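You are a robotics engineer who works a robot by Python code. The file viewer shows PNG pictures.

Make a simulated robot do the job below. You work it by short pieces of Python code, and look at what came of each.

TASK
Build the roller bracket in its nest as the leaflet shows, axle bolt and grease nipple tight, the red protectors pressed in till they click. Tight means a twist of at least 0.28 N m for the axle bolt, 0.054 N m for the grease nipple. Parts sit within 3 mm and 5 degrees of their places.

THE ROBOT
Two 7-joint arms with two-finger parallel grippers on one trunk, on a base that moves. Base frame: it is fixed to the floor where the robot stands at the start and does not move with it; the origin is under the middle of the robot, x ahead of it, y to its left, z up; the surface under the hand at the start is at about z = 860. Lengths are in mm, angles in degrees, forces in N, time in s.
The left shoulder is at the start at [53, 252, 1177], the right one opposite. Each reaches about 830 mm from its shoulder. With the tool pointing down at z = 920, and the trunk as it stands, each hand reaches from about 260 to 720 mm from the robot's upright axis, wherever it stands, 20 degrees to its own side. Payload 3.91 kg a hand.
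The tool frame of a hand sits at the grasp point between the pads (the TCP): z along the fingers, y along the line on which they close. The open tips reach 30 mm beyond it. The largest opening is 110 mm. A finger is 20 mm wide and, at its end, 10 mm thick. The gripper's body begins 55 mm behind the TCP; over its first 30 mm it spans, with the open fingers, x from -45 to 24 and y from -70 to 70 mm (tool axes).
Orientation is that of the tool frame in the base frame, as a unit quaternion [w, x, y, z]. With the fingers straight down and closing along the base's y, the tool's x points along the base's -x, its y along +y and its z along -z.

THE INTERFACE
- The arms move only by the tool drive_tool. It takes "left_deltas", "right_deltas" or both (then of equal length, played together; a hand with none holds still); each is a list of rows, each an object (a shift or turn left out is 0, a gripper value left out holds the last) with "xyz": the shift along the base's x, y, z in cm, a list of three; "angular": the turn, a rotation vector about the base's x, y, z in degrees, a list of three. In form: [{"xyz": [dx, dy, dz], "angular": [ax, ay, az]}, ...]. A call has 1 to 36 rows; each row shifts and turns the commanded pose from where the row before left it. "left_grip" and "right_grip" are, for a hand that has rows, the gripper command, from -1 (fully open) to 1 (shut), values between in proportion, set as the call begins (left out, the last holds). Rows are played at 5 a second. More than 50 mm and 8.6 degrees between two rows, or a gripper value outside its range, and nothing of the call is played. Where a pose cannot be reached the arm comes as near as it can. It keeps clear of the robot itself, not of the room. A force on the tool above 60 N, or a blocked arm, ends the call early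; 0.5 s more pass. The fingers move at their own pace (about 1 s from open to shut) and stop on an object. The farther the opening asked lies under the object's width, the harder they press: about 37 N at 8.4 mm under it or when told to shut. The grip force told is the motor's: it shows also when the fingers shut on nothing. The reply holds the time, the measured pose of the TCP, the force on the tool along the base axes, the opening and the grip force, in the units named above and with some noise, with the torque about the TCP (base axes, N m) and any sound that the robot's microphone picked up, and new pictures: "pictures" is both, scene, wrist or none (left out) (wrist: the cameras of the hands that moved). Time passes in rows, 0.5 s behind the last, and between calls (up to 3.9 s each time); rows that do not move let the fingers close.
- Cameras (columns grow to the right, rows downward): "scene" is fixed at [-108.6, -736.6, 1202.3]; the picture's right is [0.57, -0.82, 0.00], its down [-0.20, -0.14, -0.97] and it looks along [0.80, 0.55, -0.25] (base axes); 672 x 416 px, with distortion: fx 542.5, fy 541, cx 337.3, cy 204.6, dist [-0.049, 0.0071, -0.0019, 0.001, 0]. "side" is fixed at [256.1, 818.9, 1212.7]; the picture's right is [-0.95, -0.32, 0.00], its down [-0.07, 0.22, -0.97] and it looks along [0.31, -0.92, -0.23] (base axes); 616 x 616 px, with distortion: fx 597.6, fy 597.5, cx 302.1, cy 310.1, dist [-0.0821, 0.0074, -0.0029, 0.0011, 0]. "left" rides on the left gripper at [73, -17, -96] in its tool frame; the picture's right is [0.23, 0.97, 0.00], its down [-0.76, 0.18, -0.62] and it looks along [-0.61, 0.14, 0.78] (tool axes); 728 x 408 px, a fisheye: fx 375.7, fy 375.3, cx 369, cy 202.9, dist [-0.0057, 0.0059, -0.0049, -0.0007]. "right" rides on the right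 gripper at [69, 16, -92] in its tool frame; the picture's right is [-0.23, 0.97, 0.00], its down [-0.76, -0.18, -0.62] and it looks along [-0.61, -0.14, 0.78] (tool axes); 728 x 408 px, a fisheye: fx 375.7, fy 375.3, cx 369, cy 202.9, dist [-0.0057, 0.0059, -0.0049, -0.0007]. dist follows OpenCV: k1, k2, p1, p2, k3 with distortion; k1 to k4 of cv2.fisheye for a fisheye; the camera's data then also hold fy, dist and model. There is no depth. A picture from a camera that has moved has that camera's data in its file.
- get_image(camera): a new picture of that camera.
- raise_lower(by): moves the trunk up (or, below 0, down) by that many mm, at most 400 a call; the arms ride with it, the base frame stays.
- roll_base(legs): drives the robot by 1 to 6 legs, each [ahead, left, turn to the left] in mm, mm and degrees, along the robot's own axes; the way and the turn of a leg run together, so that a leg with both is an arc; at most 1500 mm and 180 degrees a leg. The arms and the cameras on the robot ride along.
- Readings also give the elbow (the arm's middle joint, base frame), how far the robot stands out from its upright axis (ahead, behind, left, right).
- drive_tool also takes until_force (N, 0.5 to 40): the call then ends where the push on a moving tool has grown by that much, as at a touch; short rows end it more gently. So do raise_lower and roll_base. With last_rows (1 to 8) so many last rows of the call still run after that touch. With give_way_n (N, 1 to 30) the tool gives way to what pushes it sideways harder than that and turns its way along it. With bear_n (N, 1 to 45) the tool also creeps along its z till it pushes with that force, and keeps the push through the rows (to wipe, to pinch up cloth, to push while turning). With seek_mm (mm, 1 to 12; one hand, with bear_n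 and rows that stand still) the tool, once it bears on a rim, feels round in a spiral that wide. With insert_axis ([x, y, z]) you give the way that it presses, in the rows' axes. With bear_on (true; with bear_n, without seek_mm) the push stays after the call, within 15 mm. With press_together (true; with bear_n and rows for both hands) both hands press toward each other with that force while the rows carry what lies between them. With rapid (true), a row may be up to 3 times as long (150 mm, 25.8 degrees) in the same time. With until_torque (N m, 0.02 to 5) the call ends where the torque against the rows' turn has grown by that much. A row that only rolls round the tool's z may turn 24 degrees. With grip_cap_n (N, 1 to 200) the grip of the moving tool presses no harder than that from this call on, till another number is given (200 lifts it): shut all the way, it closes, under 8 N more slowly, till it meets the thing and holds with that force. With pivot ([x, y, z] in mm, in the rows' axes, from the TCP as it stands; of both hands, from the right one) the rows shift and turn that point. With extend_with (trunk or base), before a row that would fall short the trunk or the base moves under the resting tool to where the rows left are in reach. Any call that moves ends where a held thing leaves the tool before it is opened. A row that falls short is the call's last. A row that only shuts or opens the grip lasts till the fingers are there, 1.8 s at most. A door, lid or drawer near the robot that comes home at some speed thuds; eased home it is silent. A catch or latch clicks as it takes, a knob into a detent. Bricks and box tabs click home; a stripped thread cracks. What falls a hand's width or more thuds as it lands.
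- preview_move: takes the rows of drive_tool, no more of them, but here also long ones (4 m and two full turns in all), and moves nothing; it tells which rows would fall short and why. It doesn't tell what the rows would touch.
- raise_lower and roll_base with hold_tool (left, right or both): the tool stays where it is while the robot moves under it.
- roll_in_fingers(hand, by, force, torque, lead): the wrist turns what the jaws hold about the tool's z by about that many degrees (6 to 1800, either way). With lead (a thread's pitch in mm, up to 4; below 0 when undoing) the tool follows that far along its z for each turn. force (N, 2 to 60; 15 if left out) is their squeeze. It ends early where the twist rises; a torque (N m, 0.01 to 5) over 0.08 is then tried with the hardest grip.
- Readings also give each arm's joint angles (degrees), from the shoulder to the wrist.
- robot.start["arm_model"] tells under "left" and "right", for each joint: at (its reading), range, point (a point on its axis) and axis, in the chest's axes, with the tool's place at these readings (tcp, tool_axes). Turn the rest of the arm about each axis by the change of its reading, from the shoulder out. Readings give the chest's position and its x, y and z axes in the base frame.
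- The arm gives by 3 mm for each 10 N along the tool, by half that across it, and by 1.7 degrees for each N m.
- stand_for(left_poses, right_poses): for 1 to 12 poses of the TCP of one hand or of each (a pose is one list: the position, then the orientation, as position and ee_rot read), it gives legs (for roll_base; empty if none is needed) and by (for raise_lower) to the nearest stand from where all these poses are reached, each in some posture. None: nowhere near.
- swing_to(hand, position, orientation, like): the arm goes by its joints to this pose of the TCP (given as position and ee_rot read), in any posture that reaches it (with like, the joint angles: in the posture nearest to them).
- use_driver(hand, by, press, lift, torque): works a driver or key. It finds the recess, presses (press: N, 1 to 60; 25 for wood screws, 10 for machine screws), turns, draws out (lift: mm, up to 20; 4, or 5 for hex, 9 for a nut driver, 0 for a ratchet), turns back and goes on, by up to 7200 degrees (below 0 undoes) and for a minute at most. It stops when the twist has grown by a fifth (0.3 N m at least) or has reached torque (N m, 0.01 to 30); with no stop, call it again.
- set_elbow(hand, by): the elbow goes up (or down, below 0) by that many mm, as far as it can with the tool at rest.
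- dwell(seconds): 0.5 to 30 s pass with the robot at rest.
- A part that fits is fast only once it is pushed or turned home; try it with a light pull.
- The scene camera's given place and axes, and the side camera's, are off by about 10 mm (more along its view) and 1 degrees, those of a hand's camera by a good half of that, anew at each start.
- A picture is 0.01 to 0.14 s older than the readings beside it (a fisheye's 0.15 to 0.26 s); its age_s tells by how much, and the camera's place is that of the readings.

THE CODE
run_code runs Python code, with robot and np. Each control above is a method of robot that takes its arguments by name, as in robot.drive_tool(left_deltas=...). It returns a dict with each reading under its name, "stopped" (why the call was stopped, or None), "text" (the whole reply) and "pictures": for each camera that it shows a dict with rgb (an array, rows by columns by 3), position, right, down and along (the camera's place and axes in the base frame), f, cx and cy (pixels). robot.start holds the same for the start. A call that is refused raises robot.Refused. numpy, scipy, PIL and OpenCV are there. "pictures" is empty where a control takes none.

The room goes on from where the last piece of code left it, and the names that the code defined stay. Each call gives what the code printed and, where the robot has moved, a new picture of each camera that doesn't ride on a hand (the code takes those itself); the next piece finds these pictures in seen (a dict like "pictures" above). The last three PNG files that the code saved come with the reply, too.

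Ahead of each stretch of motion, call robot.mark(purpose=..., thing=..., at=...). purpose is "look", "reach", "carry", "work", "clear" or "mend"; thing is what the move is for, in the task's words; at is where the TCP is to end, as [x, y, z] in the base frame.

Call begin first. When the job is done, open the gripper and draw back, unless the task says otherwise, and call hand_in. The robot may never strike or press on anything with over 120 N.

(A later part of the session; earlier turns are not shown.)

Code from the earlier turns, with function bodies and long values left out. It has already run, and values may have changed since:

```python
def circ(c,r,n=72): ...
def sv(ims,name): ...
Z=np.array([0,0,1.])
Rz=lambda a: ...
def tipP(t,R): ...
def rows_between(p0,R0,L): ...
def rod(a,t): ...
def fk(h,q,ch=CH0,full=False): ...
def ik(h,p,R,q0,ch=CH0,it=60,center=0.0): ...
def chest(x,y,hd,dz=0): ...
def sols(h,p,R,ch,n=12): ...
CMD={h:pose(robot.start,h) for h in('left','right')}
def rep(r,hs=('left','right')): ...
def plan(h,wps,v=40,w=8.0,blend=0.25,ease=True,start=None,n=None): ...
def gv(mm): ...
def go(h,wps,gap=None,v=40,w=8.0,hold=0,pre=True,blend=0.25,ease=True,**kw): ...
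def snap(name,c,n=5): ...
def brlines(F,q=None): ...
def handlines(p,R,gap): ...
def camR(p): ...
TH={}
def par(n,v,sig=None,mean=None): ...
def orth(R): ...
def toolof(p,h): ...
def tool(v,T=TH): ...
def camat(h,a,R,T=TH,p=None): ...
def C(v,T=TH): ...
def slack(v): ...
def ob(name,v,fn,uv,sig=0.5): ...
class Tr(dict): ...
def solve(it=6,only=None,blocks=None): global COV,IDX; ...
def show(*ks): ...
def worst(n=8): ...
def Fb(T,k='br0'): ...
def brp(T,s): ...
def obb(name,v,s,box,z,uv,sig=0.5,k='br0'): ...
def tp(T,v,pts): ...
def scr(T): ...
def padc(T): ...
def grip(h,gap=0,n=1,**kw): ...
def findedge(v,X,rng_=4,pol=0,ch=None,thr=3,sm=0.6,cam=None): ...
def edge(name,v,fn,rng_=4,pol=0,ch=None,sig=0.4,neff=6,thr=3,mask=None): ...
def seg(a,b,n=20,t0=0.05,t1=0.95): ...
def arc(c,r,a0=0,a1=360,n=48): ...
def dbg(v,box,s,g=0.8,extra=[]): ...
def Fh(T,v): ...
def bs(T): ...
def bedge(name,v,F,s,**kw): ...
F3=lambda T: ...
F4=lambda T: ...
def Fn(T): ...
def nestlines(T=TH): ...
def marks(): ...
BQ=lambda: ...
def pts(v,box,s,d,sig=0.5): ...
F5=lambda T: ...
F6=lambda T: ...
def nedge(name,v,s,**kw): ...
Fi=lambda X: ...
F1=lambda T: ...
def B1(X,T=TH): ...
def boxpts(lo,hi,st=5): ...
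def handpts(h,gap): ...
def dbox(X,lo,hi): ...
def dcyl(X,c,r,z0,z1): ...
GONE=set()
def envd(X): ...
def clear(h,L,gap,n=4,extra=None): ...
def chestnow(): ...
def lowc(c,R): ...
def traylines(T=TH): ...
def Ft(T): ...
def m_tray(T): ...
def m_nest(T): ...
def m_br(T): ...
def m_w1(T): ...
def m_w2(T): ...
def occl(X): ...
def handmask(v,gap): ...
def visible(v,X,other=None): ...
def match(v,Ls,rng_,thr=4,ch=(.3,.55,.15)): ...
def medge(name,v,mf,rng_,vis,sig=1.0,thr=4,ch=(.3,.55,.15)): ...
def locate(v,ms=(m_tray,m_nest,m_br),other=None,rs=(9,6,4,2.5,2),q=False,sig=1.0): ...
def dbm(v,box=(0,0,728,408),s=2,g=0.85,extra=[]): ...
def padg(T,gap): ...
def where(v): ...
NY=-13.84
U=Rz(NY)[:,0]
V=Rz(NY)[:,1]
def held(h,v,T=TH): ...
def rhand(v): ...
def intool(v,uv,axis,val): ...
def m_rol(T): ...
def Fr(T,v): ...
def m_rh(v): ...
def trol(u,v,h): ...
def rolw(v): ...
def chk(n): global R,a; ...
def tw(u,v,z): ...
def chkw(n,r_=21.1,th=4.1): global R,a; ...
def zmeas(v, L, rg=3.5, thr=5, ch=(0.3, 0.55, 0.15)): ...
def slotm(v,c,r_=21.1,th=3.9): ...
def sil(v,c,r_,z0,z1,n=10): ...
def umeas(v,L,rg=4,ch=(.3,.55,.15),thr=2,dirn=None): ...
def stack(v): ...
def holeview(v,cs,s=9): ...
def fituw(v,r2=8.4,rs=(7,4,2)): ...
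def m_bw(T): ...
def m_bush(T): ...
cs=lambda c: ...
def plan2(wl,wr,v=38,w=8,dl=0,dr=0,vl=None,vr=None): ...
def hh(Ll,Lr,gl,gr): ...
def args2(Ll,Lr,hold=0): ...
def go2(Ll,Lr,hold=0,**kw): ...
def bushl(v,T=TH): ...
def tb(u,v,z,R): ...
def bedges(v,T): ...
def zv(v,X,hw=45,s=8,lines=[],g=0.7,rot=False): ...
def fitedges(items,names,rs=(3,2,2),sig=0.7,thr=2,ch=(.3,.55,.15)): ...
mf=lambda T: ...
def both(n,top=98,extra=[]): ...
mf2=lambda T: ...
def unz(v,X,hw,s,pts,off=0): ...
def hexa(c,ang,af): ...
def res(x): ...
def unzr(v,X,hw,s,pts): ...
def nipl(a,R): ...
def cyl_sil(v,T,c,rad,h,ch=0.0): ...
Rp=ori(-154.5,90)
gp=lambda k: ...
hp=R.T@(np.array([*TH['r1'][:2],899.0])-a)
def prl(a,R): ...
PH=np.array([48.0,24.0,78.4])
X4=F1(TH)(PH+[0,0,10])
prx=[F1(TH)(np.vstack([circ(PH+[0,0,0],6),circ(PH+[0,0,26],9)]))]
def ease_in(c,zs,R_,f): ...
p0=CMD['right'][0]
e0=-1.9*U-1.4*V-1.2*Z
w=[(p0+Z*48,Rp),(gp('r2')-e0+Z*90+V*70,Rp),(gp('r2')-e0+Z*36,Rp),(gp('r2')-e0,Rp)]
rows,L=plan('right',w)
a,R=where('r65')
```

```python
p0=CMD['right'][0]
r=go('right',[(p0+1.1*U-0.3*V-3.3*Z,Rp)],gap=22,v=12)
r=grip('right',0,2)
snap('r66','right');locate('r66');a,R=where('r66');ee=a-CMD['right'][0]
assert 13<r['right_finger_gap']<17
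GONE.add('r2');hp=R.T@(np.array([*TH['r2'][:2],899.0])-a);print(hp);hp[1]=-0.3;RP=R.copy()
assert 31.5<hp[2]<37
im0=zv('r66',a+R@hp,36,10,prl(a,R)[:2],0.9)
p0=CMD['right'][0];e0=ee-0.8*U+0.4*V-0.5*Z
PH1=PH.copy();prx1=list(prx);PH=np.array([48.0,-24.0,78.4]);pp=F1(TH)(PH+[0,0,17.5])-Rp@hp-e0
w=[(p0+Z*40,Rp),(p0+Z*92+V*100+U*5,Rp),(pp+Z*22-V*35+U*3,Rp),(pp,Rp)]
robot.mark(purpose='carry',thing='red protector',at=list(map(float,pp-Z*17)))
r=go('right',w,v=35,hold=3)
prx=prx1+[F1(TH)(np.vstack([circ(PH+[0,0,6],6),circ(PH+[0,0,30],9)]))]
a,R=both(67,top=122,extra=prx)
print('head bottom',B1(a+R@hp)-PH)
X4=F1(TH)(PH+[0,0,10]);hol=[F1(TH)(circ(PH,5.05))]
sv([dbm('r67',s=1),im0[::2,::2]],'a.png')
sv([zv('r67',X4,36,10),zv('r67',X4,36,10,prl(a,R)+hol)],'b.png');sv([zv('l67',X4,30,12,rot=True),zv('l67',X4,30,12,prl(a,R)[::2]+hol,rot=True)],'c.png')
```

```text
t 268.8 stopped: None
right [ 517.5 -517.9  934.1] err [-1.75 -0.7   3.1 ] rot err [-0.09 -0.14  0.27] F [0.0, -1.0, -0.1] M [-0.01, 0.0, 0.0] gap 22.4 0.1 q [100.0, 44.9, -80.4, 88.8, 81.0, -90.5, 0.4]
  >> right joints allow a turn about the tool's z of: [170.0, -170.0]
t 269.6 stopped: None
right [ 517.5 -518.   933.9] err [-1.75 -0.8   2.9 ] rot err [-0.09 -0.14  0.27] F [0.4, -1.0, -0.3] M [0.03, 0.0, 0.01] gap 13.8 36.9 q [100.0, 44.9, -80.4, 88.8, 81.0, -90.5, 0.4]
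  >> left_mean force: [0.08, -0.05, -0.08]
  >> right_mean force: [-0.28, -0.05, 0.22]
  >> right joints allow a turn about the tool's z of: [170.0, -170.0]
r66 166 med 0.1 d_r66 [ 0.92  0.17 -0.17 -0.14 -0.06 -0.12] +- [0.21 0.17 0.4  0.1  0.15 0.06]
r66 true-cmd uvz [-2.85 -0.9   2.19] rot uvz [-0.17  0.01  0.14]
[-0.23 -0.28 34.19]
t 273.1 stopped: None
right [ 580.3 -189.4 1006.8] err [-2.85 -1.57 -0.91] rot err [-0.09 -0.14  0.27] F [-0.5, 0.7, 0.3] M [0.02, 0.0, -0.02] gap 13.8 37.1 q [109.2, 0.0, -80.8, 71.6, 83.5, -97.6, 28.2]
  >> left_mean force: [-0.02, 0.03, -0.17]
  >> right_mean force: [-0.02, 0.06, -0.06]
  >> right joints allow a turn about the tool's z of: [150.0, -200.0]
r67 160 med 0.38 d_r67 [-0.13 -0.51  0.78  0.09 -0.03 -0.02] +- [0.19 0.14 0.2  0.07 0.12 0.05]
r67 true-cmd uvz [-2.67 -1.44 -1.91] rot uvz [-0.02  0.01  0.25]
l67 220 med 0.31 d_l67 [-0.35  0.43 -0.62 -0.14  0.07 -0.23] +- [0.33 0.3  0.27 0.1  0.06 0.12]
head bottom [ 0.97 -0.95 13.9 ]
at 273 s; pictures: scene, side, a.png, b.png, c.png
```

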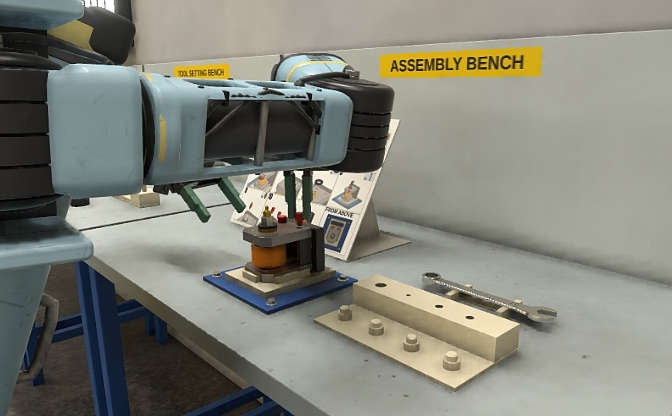

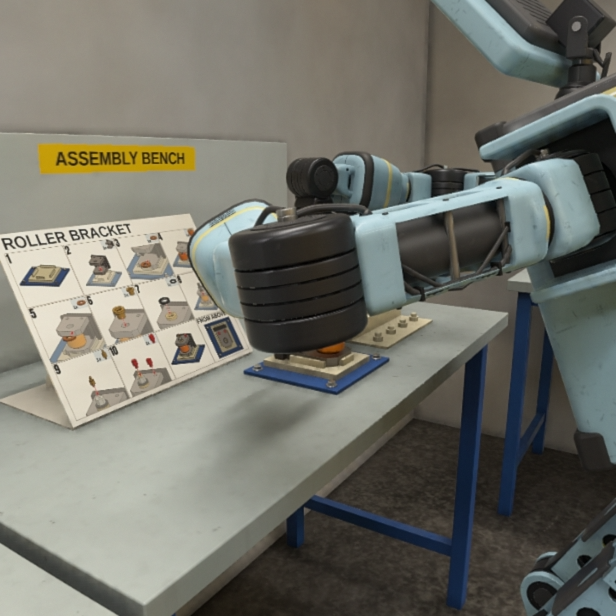

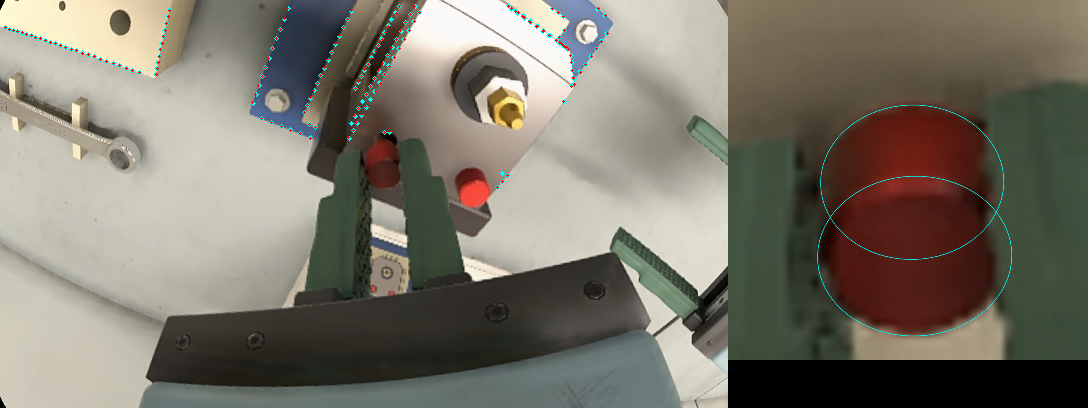

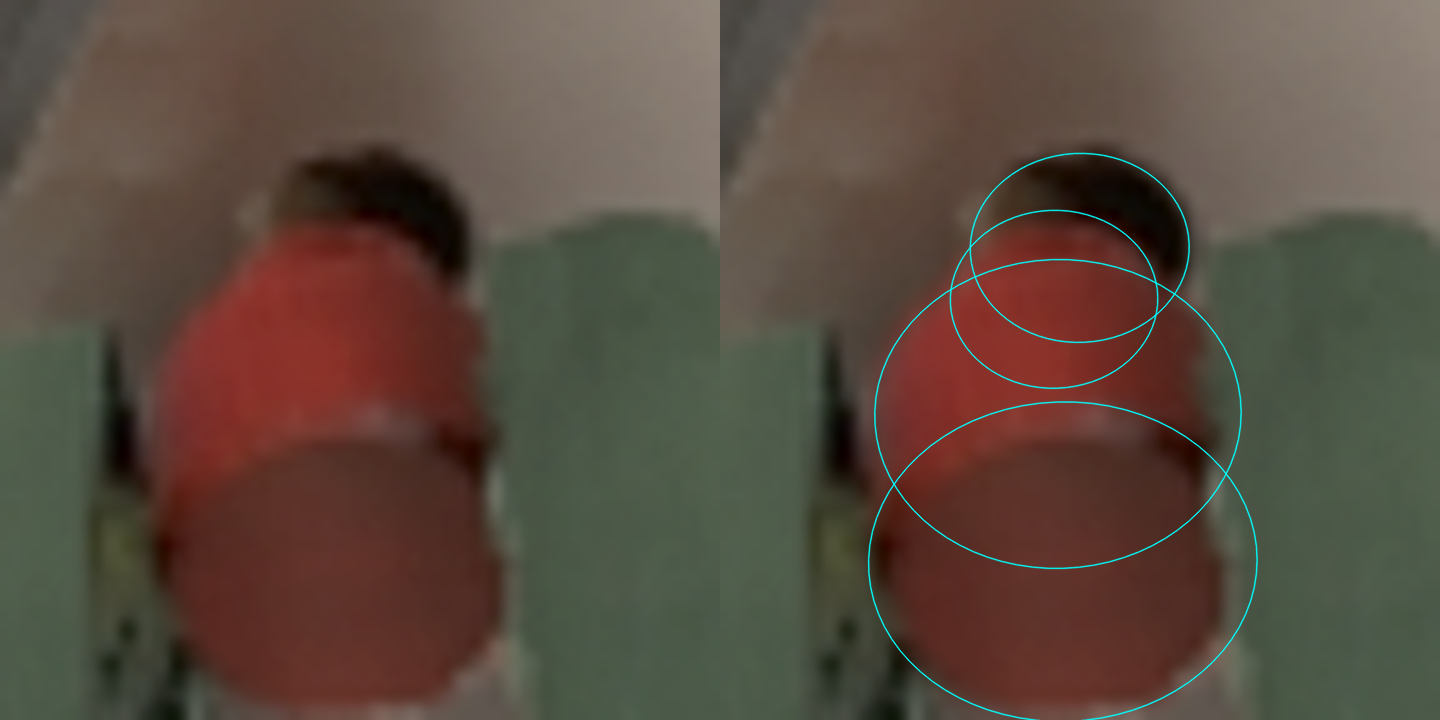

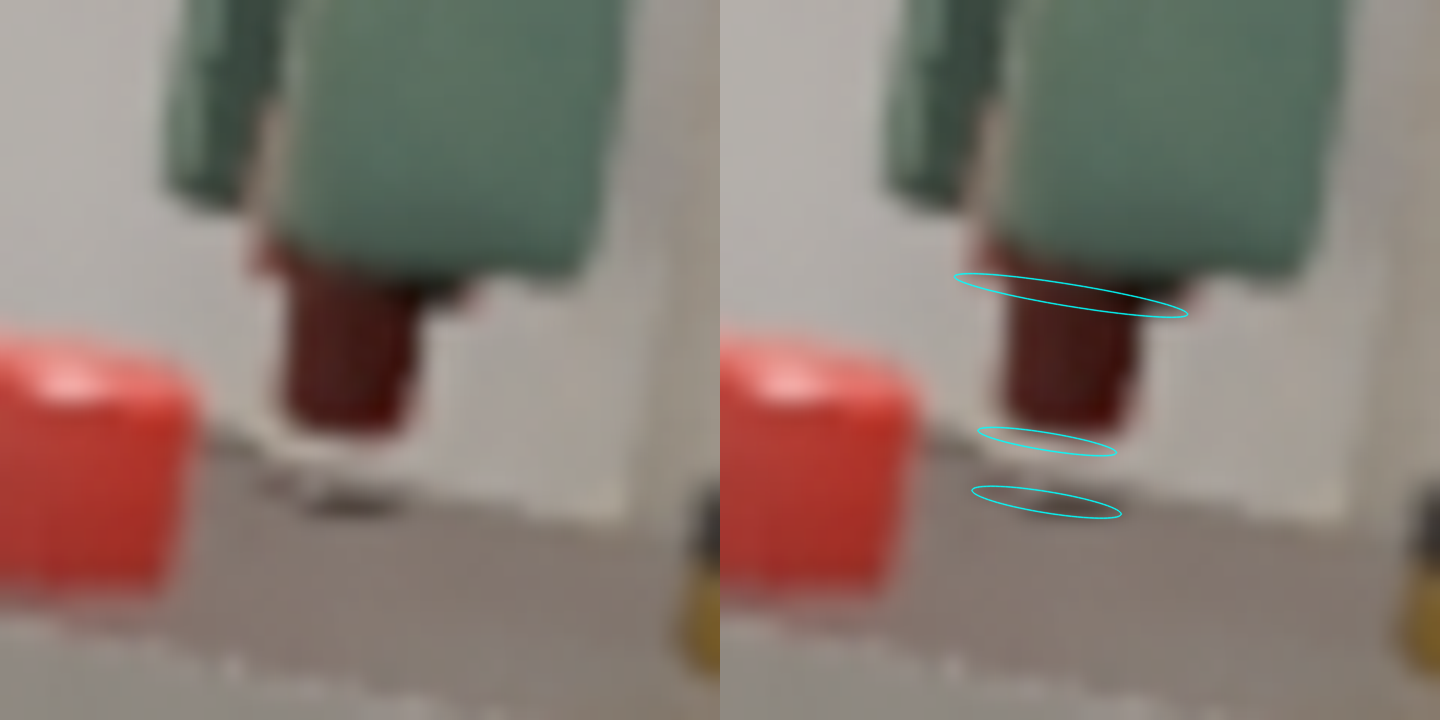

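```python
robot.mark(purpose='work',thing='red protector',at=list(map(float,CMD['right'][0]-14*Z)))
r=ease_in(-0.65*U+1.1*V,[0.8,1.4]+[1.8]*9,Rp,7)
a,R=both(68,top=122,extra=prx+[F1(TH)(np.vstack([circ(PH,8),circ(PH+[0,0,12],8)]))])
print('head bottom',B1(a+R@hp)-PH)
sv([zv('r68',X4,36,10,prl(a,R)[:2]),zv('l68',X4,30,12,rot=True)],'c.png')
```

```text
t 275.9 stopped: None
right [ 580.1 -186.6  992. ] err [-2.68  0.    2.69] rot err [-0.09 -0.14  0.27] F [0.6, -1.0, 5.5] M [-0.01, 0.04, 0.01] gap 13.8 37.6 q [107.8, 0.0, -81.4, 71.8, 82.4, -96.6, 28.3]
  >> left_mean force: [0.27, 0.12, -0.01]
  >> right_mean force: [0.03, -1.54, 4.75]
  >> right joints allow a turn about the tool's z of: [140.0, -200.0]
  >> heard: snap
r68 159 med 0.4 d_r68 [ 0.97 -1.03  1.21  0.06 -0.09  0.05] +- [0.15 0.12 0.19 0.06 0.11 0.05]
r68 true-cmd uvz [-2.79 -1.75  2.45] rot uvz [ 0.07 -0.03  0.26]
l68 199 med 0.32 d_l68 [-0.48  0.91 -0.68 -0.33  0.09 -0.08] +- [0.33 0.34 0.27 0.11 0.07 0.12]
head bottom [ 0.22 -0.1  -0.14]
at 276 s; pictures: scene, side, c.png
```

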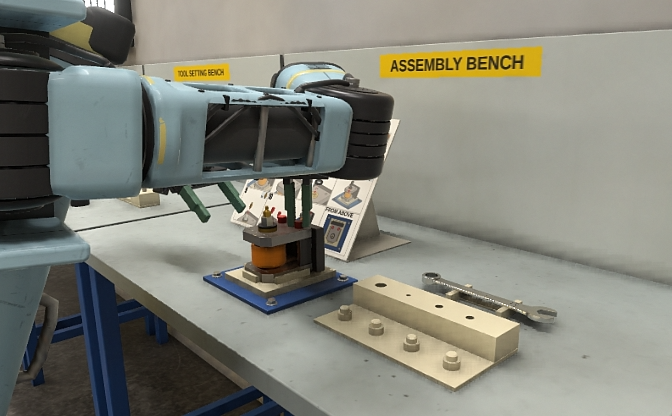

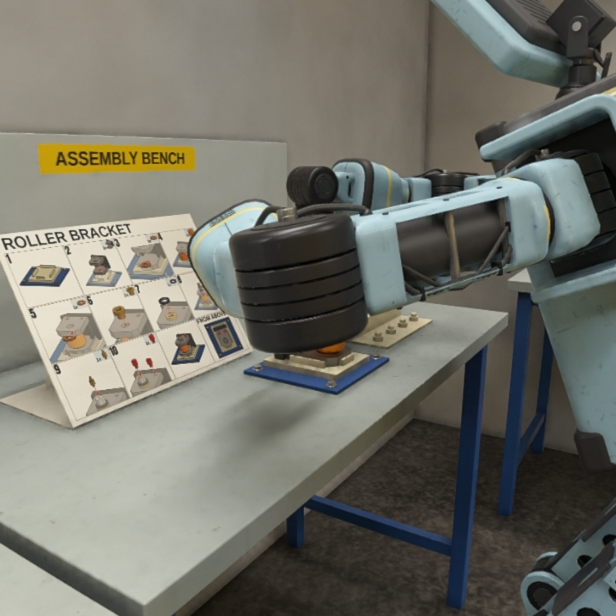

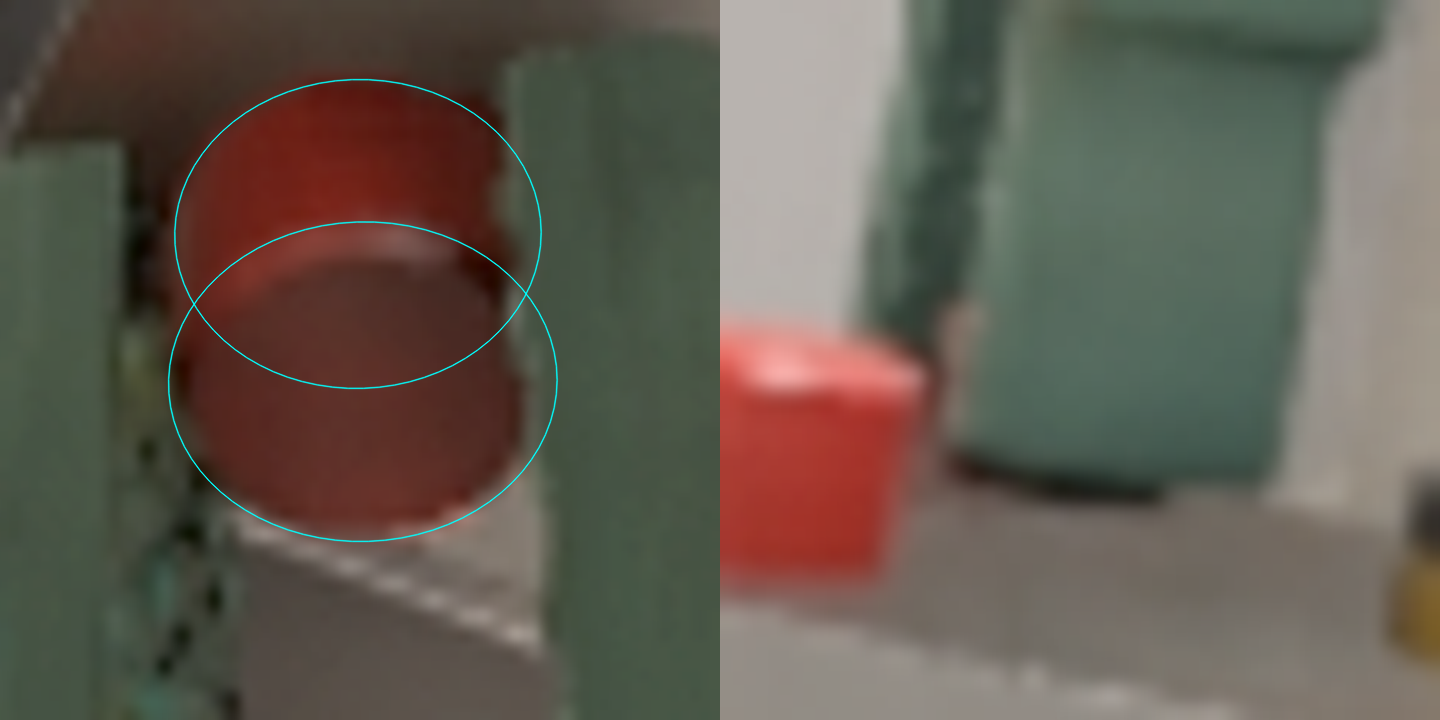

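```python
p0=CMD['right'][0]
robot.mark(purpose='work',thing='red protector',at=list(map(float,p0+2.3*Z)))
r=go('right',[(p0+2.3*Z,Rp)],v=2,hold=3)
a,R=both(69,top=122,extra=prx+[F1(TH)(np.vstack([circ(PH,8),circ(PH+[0,0,12],8)]))])
print('head bottom',B1(a+R@hp)-PH)
p0=CMD['right'][0];pl,Rl_=CMD['left']
wr=[(p0+Z*70,Rp),(p0+Z*115-V*90-U*70,Rp)];wl=[(pl+V*70+Z*45-U*20,Rl_)]
Ll,Lr=plan2(wl,wr);print(len(Ll),hh(Ll,Lr,76,50),clear('left',Ll,76,2),[B1(l[0]+30*l[1][:,2]).round(0) for l in Lr])
print(robot.preview_move(**args2(Ll,Lr))['text'])
```

```text
t 277.2 stopped: None
right [ 580.1 -186.6  992. ] err [-2.68  0.    0.39] rot err [-0.34 -0.08  0.15] F [2.1, -2.6, 0.2] M [-0.09, -0.06, 0.0] gap 13.8 37.0 q [107.8, 0.0, -81.4, 71.9, 82.3, -96.7, 28.4]
  >> left_mean force: [0.35, -0.26, -0.27]
  >> right_mean force: [1.87, -1.44, 0.56]
  >> right joints allow a turn about the tool's z of: [140.0, -200.0]
r69 159 med 0.39 d_r69 [ 1.01 -1.06  1.19  0.06 -0.07  0.05] +- [0.15 0.12 0.19 0.06 0.11 0.05]
r69 true-cmd uvz [-2.8  -1.72  0.15] rot uvz [ 0.   -0.06  0.23]
l69 200 med 0.3 d_l69 [-0.34  0.67 -0.77 -0.24  0.06 -0.2 ] +- [0.33 0.34 0.27 0.12 0.06 0.12]
head bottom [ 0.23 -0.11 -0.14]
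8 [117, 135, 165, 197, 222, 243, 257, 264] [(('fing', 'upper'), (80.6, 0)), (('fing', 'back'), (89.6, 0))] [array([ 51., -22.,  93.]), array([ 51., -22., 114.]), array([ 47., -27., 143.]), array([ 35., -42., 162.]), array([ 17., -65., 174.]), array([ -1., -89., 186.]), array([ -13., -105.,  193.]), array([ -19., -112.,  197.])]
every row is in reach
at 277 s; pictures: scene, side
```

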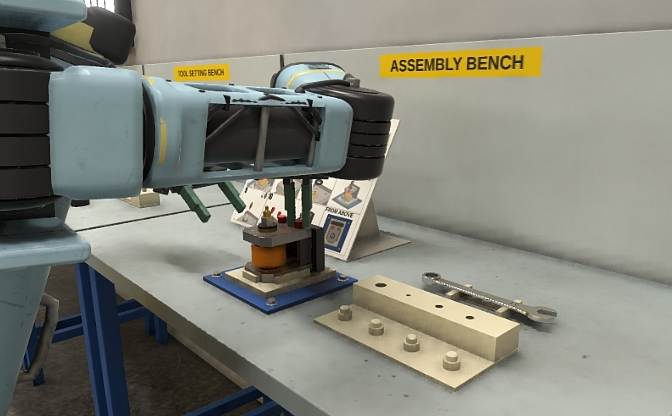

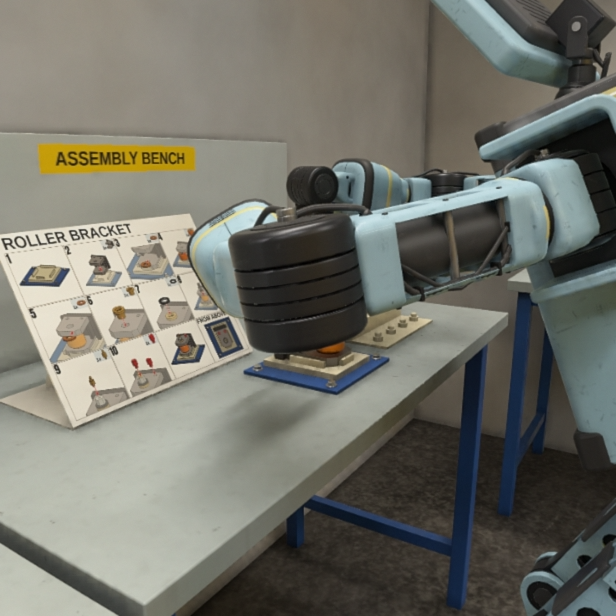

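```python
p0=CMD['right'][0]
r=go('right',[(p0+1.6*Z,Rp)],v=2,hold=3)
import re
fz=float(re.search(r'right_mean force: \[[^,]*,[^,]*,([^\]]*)\]',r['text']).group(1))
a,R=both(70,top=122,extra=prx+[F1(TH)(np.vstack([circ(PH,8),circ(PH+[0,0,12],8)]))]);hz=(B1(a+R@hp)-PH)[2];print('pull',fz,'head bottom',hz)
if fz<-2 and hz<0.4:
    p0=CMD['right'][0];pl,Rl_=CMD['left']
    wr=[(p0+Z*75,Rp),(p0+Z*125-V*115-U*35,Rp)];wl=[(pl+V*70+Z*50-U*20,Rl_)]
    robot.mark(purpose='clear',thing='roller bracket',at=list(map(float,wr[-1][0])))
    r=grip('right',32,1)
    Ll,Lr=plan2(wl,wr);r=go2(Ll,Lr,hold=2)
    snap('r71','right');snap('l71','left');snap('sc71','scene');snap('sd71','side')
    sv([C('r71')['rgb'],C('l71')['rgb'][::-1,::-1]],'a.png')
    Xc=F1(TH)([20,0,60])
    sv([zv('r71',Xc,110,3.4,[],0.9),zv('l71',Xc,110,3.4,[],0.8,True)],'b.png');sv([zv('sc71',Xc,80,6,[],0.8)],'c.png')
```

```text
t 278.5 stopped: None
right [ 580.2 -186.5  992. ] err [-2.58  0.1  -1.21] rot err [-0.16  0.2   0.15] F [-1.8, -2.7, -2.6] M [-0.06, 0.01, -0.02] gap 13.8 37.1 q [107.8, -0.2, -81.4, 71.6, 82.5, -96.8, 28.2]
  >> left_mean force: [0.32, -0.49, -0.11]
  >> right_mean force: [-1.87, -2.18, -2.37]
  >> right joints allow a turn about the tool's z of: [140.0, -200.0]
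r70 157 med 0.4 d_r70 [ 1.54  0.1   0.9   0.08 -0.06 -0.  ] +- [0.15 0.12 0.19 0.06 0.11 0.05]
r70 true-cmd uvz [-2.69 -1.69 -1.37] rot uvz [-0.07  0.12  0.28]
l70 200 med 0.29 d_l70 [-0.3   0.65 -0.67 -0.24  0.13 -0.17] +- [0.33 0.34 0.27 0.11 0.06 0.12]
pull -2.37 head bottom -0.06532783797526065
t 279.5 stopped: None
right [ 580.1 -186.5  992.1] err [-2.68  0.1  -1.11] rot err [ 0.03 -0.11  0.15] F [0.2, 0.1, -0.4] M [0.02, 0.01, 0.02] gap 32.1 0.0 q [107.8, 0.0, -81.3, 71.8, 82.4, -96.7, 28.3]
  >> left_mean force: [0.1, -0.07, 0.23]
  >> right_mean force: [-0.1, -0.26, -0.33]
  >> right joints allow a turn about the tool's z of: [150.0, -200.0]
t 281.7 stopped: None
left [ 559.8   64.4 1035.7] err [ 0.55  0.86 -1.61] rot err [-0.05  0.1  -0.17] F [0.0, -0.3, -0.5] M [0.0, 0.02, -0.01] gap 76.2 0.0 q [90.3, 84.1, -68.7, 119.8, 122.9, -55.3, -51.2]
right [ 519.1 -290.  1118.2] err [-2.19 -0.11 -0.01] rot err [ 0.03 -0.11  0.15] F [0.3, -0.1, -0.5] M [0.01, -0.01, 0.0] gap 32.1 0.0 q [124.4, 20.1, -82.8, 91.4, 101.3, -100.8, 30.3]
  >> left_mean force: [-0.02, -0.35, 0.21]
  >> right_mean force: [-0.16, -0.01, 0.15]
  >> left joints allow a turn about the tool's z of: [120.0, -220.0]
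  >> right joints allow a turn about the tool's z of: [170.0, -200.0]
at 282 s; pictures: scene, side, a.png, b.png, c.png
```

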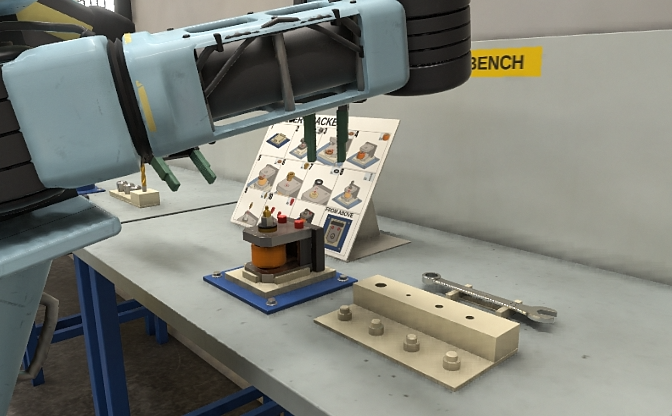

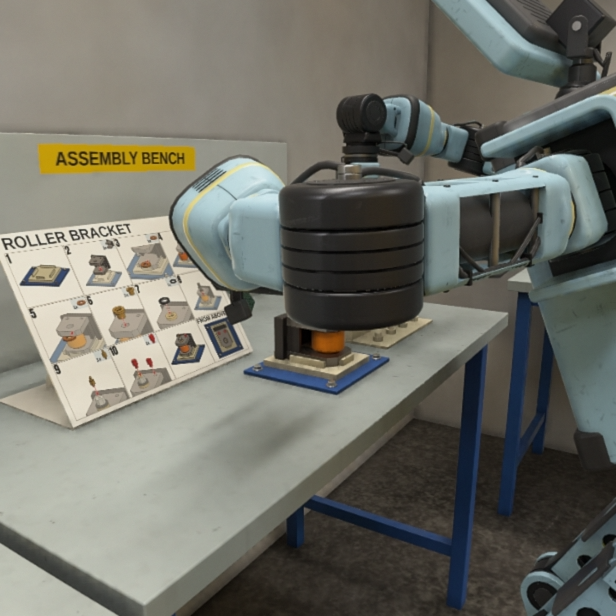

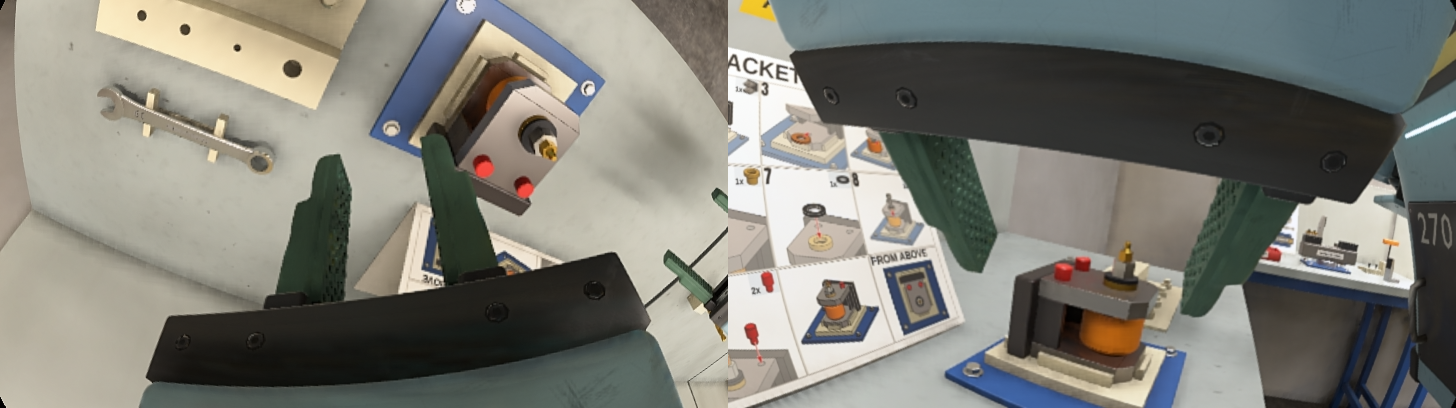

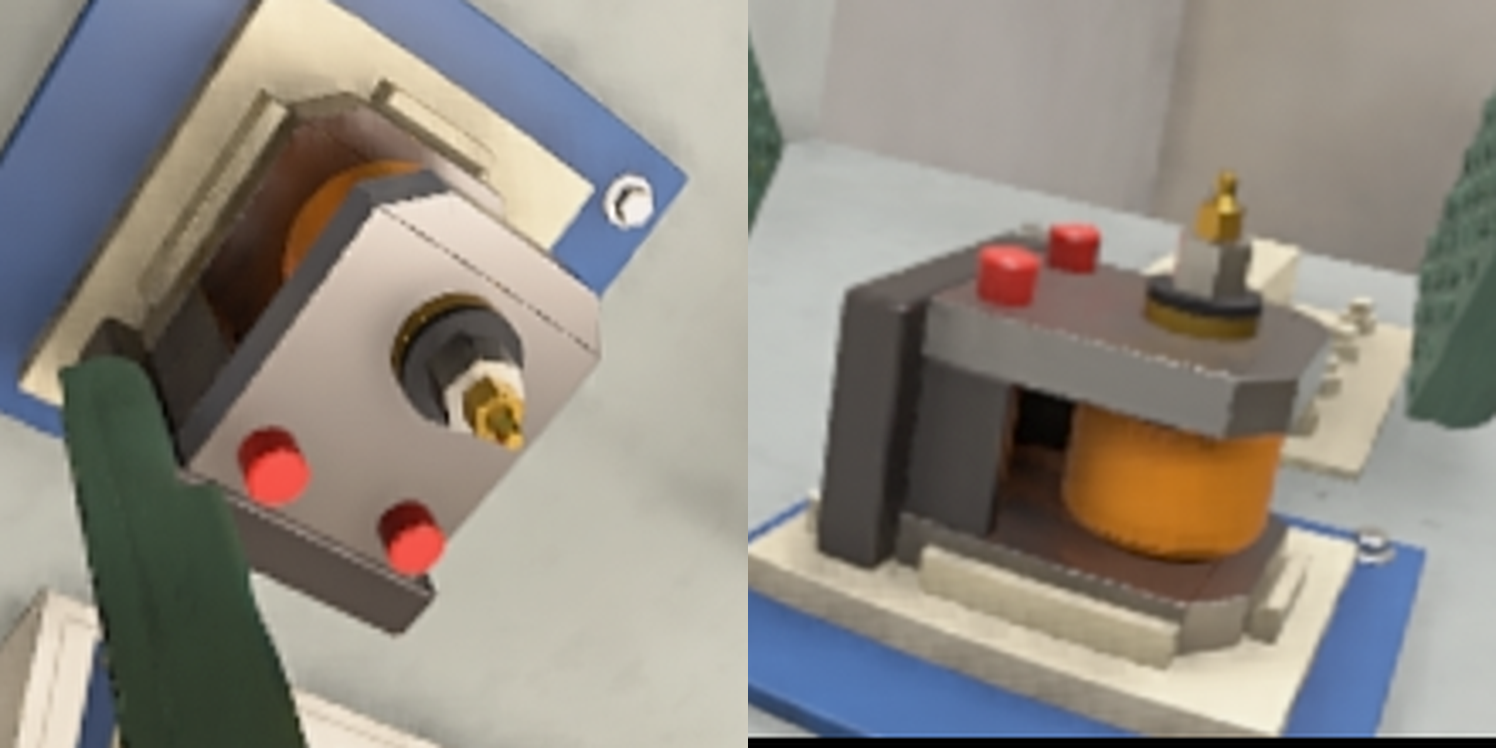

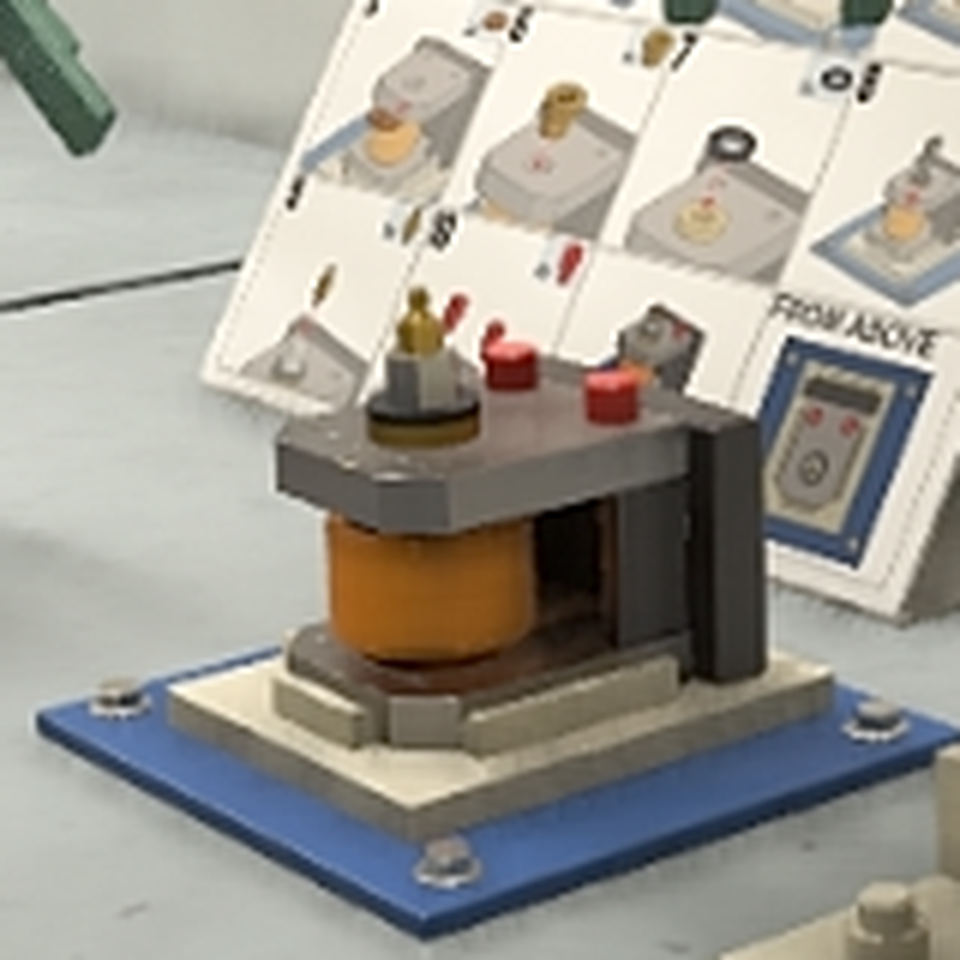

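```python
oth=[F1(TH)(np.vstack([circ([0,0,78],16),circ([0,0,122],8)]))]+[F1(TH)(np.vstack([circ(P,8),circ(P+[0,0,12],8)])) for P in(PH,PH1)]
locate('r71',other=oth+rhand('l71'));locate('l71',other=oth)
old=TH['br1'].copy();solve(3,['br1','d_r71','d_l71'],['Er71','El71']);print('bracket shift',TH['br1']-old)
for k,P in(('fa',PH1),('fb',PH)):
    par(k,F1(TH)(P+[0,0,11.8]),[1.5]*3)
    fitedges([(v,lambda T,v=v,k=k:cyl_sil(v,T,T[k],7.8,11.8,0.5)) for v in('r71','l71')],[k],ch=(1,-1,0))
    print(' protector off its seat',B1(TH[k])-P-[0,0,11.8])
ll=[F1(TH)(circ([0,0,z],r_)) for z,r_ in((88,16),(102.1,10.5),(119.7,1.8))]
sv([zv('l71',F1(TH)([10,0,98]),45,8,[],0.8,True),zv('l71',F1(TH)([10,0,98]),45,8,ll,0.8,True)],'a.png')
```

```text
r71 343 med 0.22 d_r71 [ 0.64 -0.68 -0.66 -0.04 -0.13 -0.13] +- [0.43 0.42 0.27 0.09 0.11 0.04]
l71 270 med 0.3 d_l71 [ 0.65  0.45 -2.18 -0.25 -0.   -0.08] +- [0.33 0.46 0.35 0.06 0.08 0.06]
bracket shift [-0.08 -0.08  0.34 -0.38]
  r71 40 0.43  l71 40 0.43
fa [ 591.39 -141.39  970.44] +- [0.15 0.16 0.1 ]
 protector off its seat [0.01 0.07 0.59]
  r71 40 0.15  l71 38 0.42
fb [ 579.51 -187.94  970.46] +- [0.15 0.15 0.12]
 protector off its seat [-0.01  0.03  0.61]
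at 282 s; pictures: a.png
```

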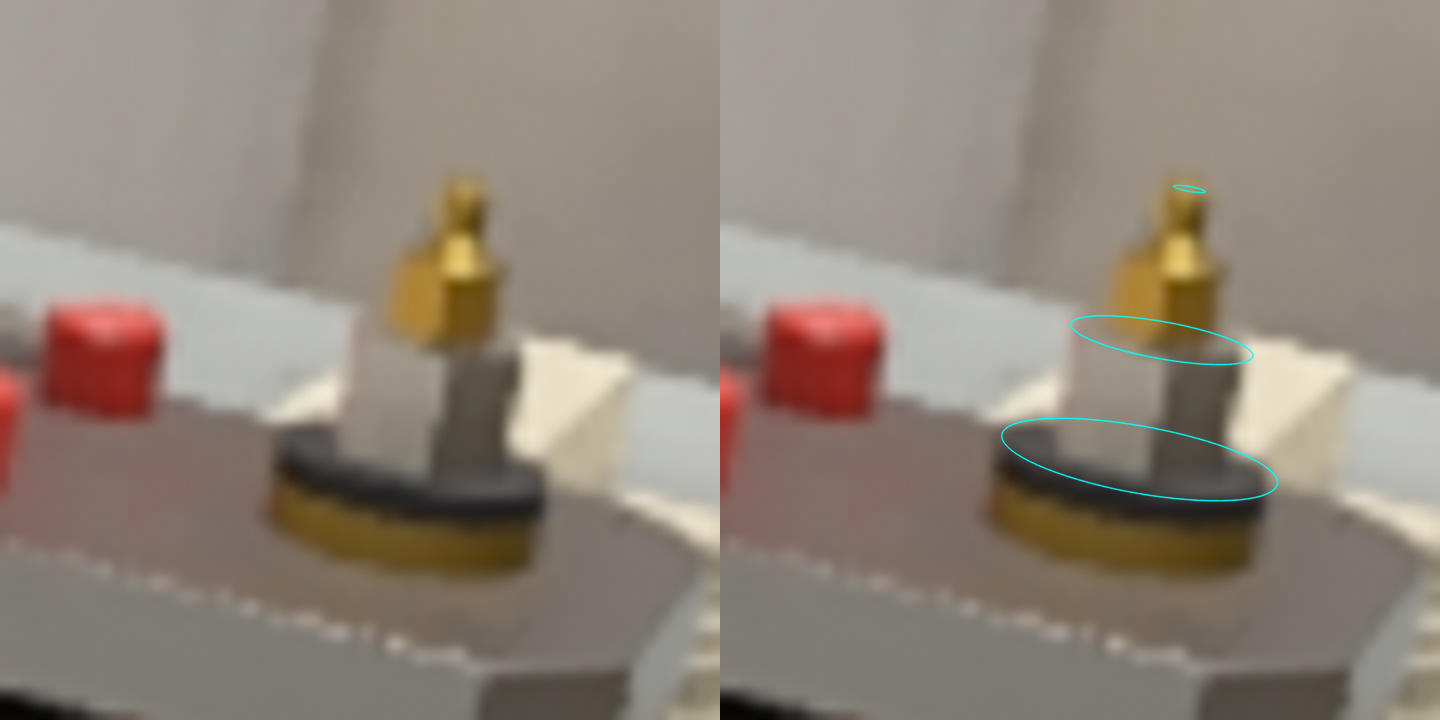

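Request:
hand_in()

```text
Handed in.
```

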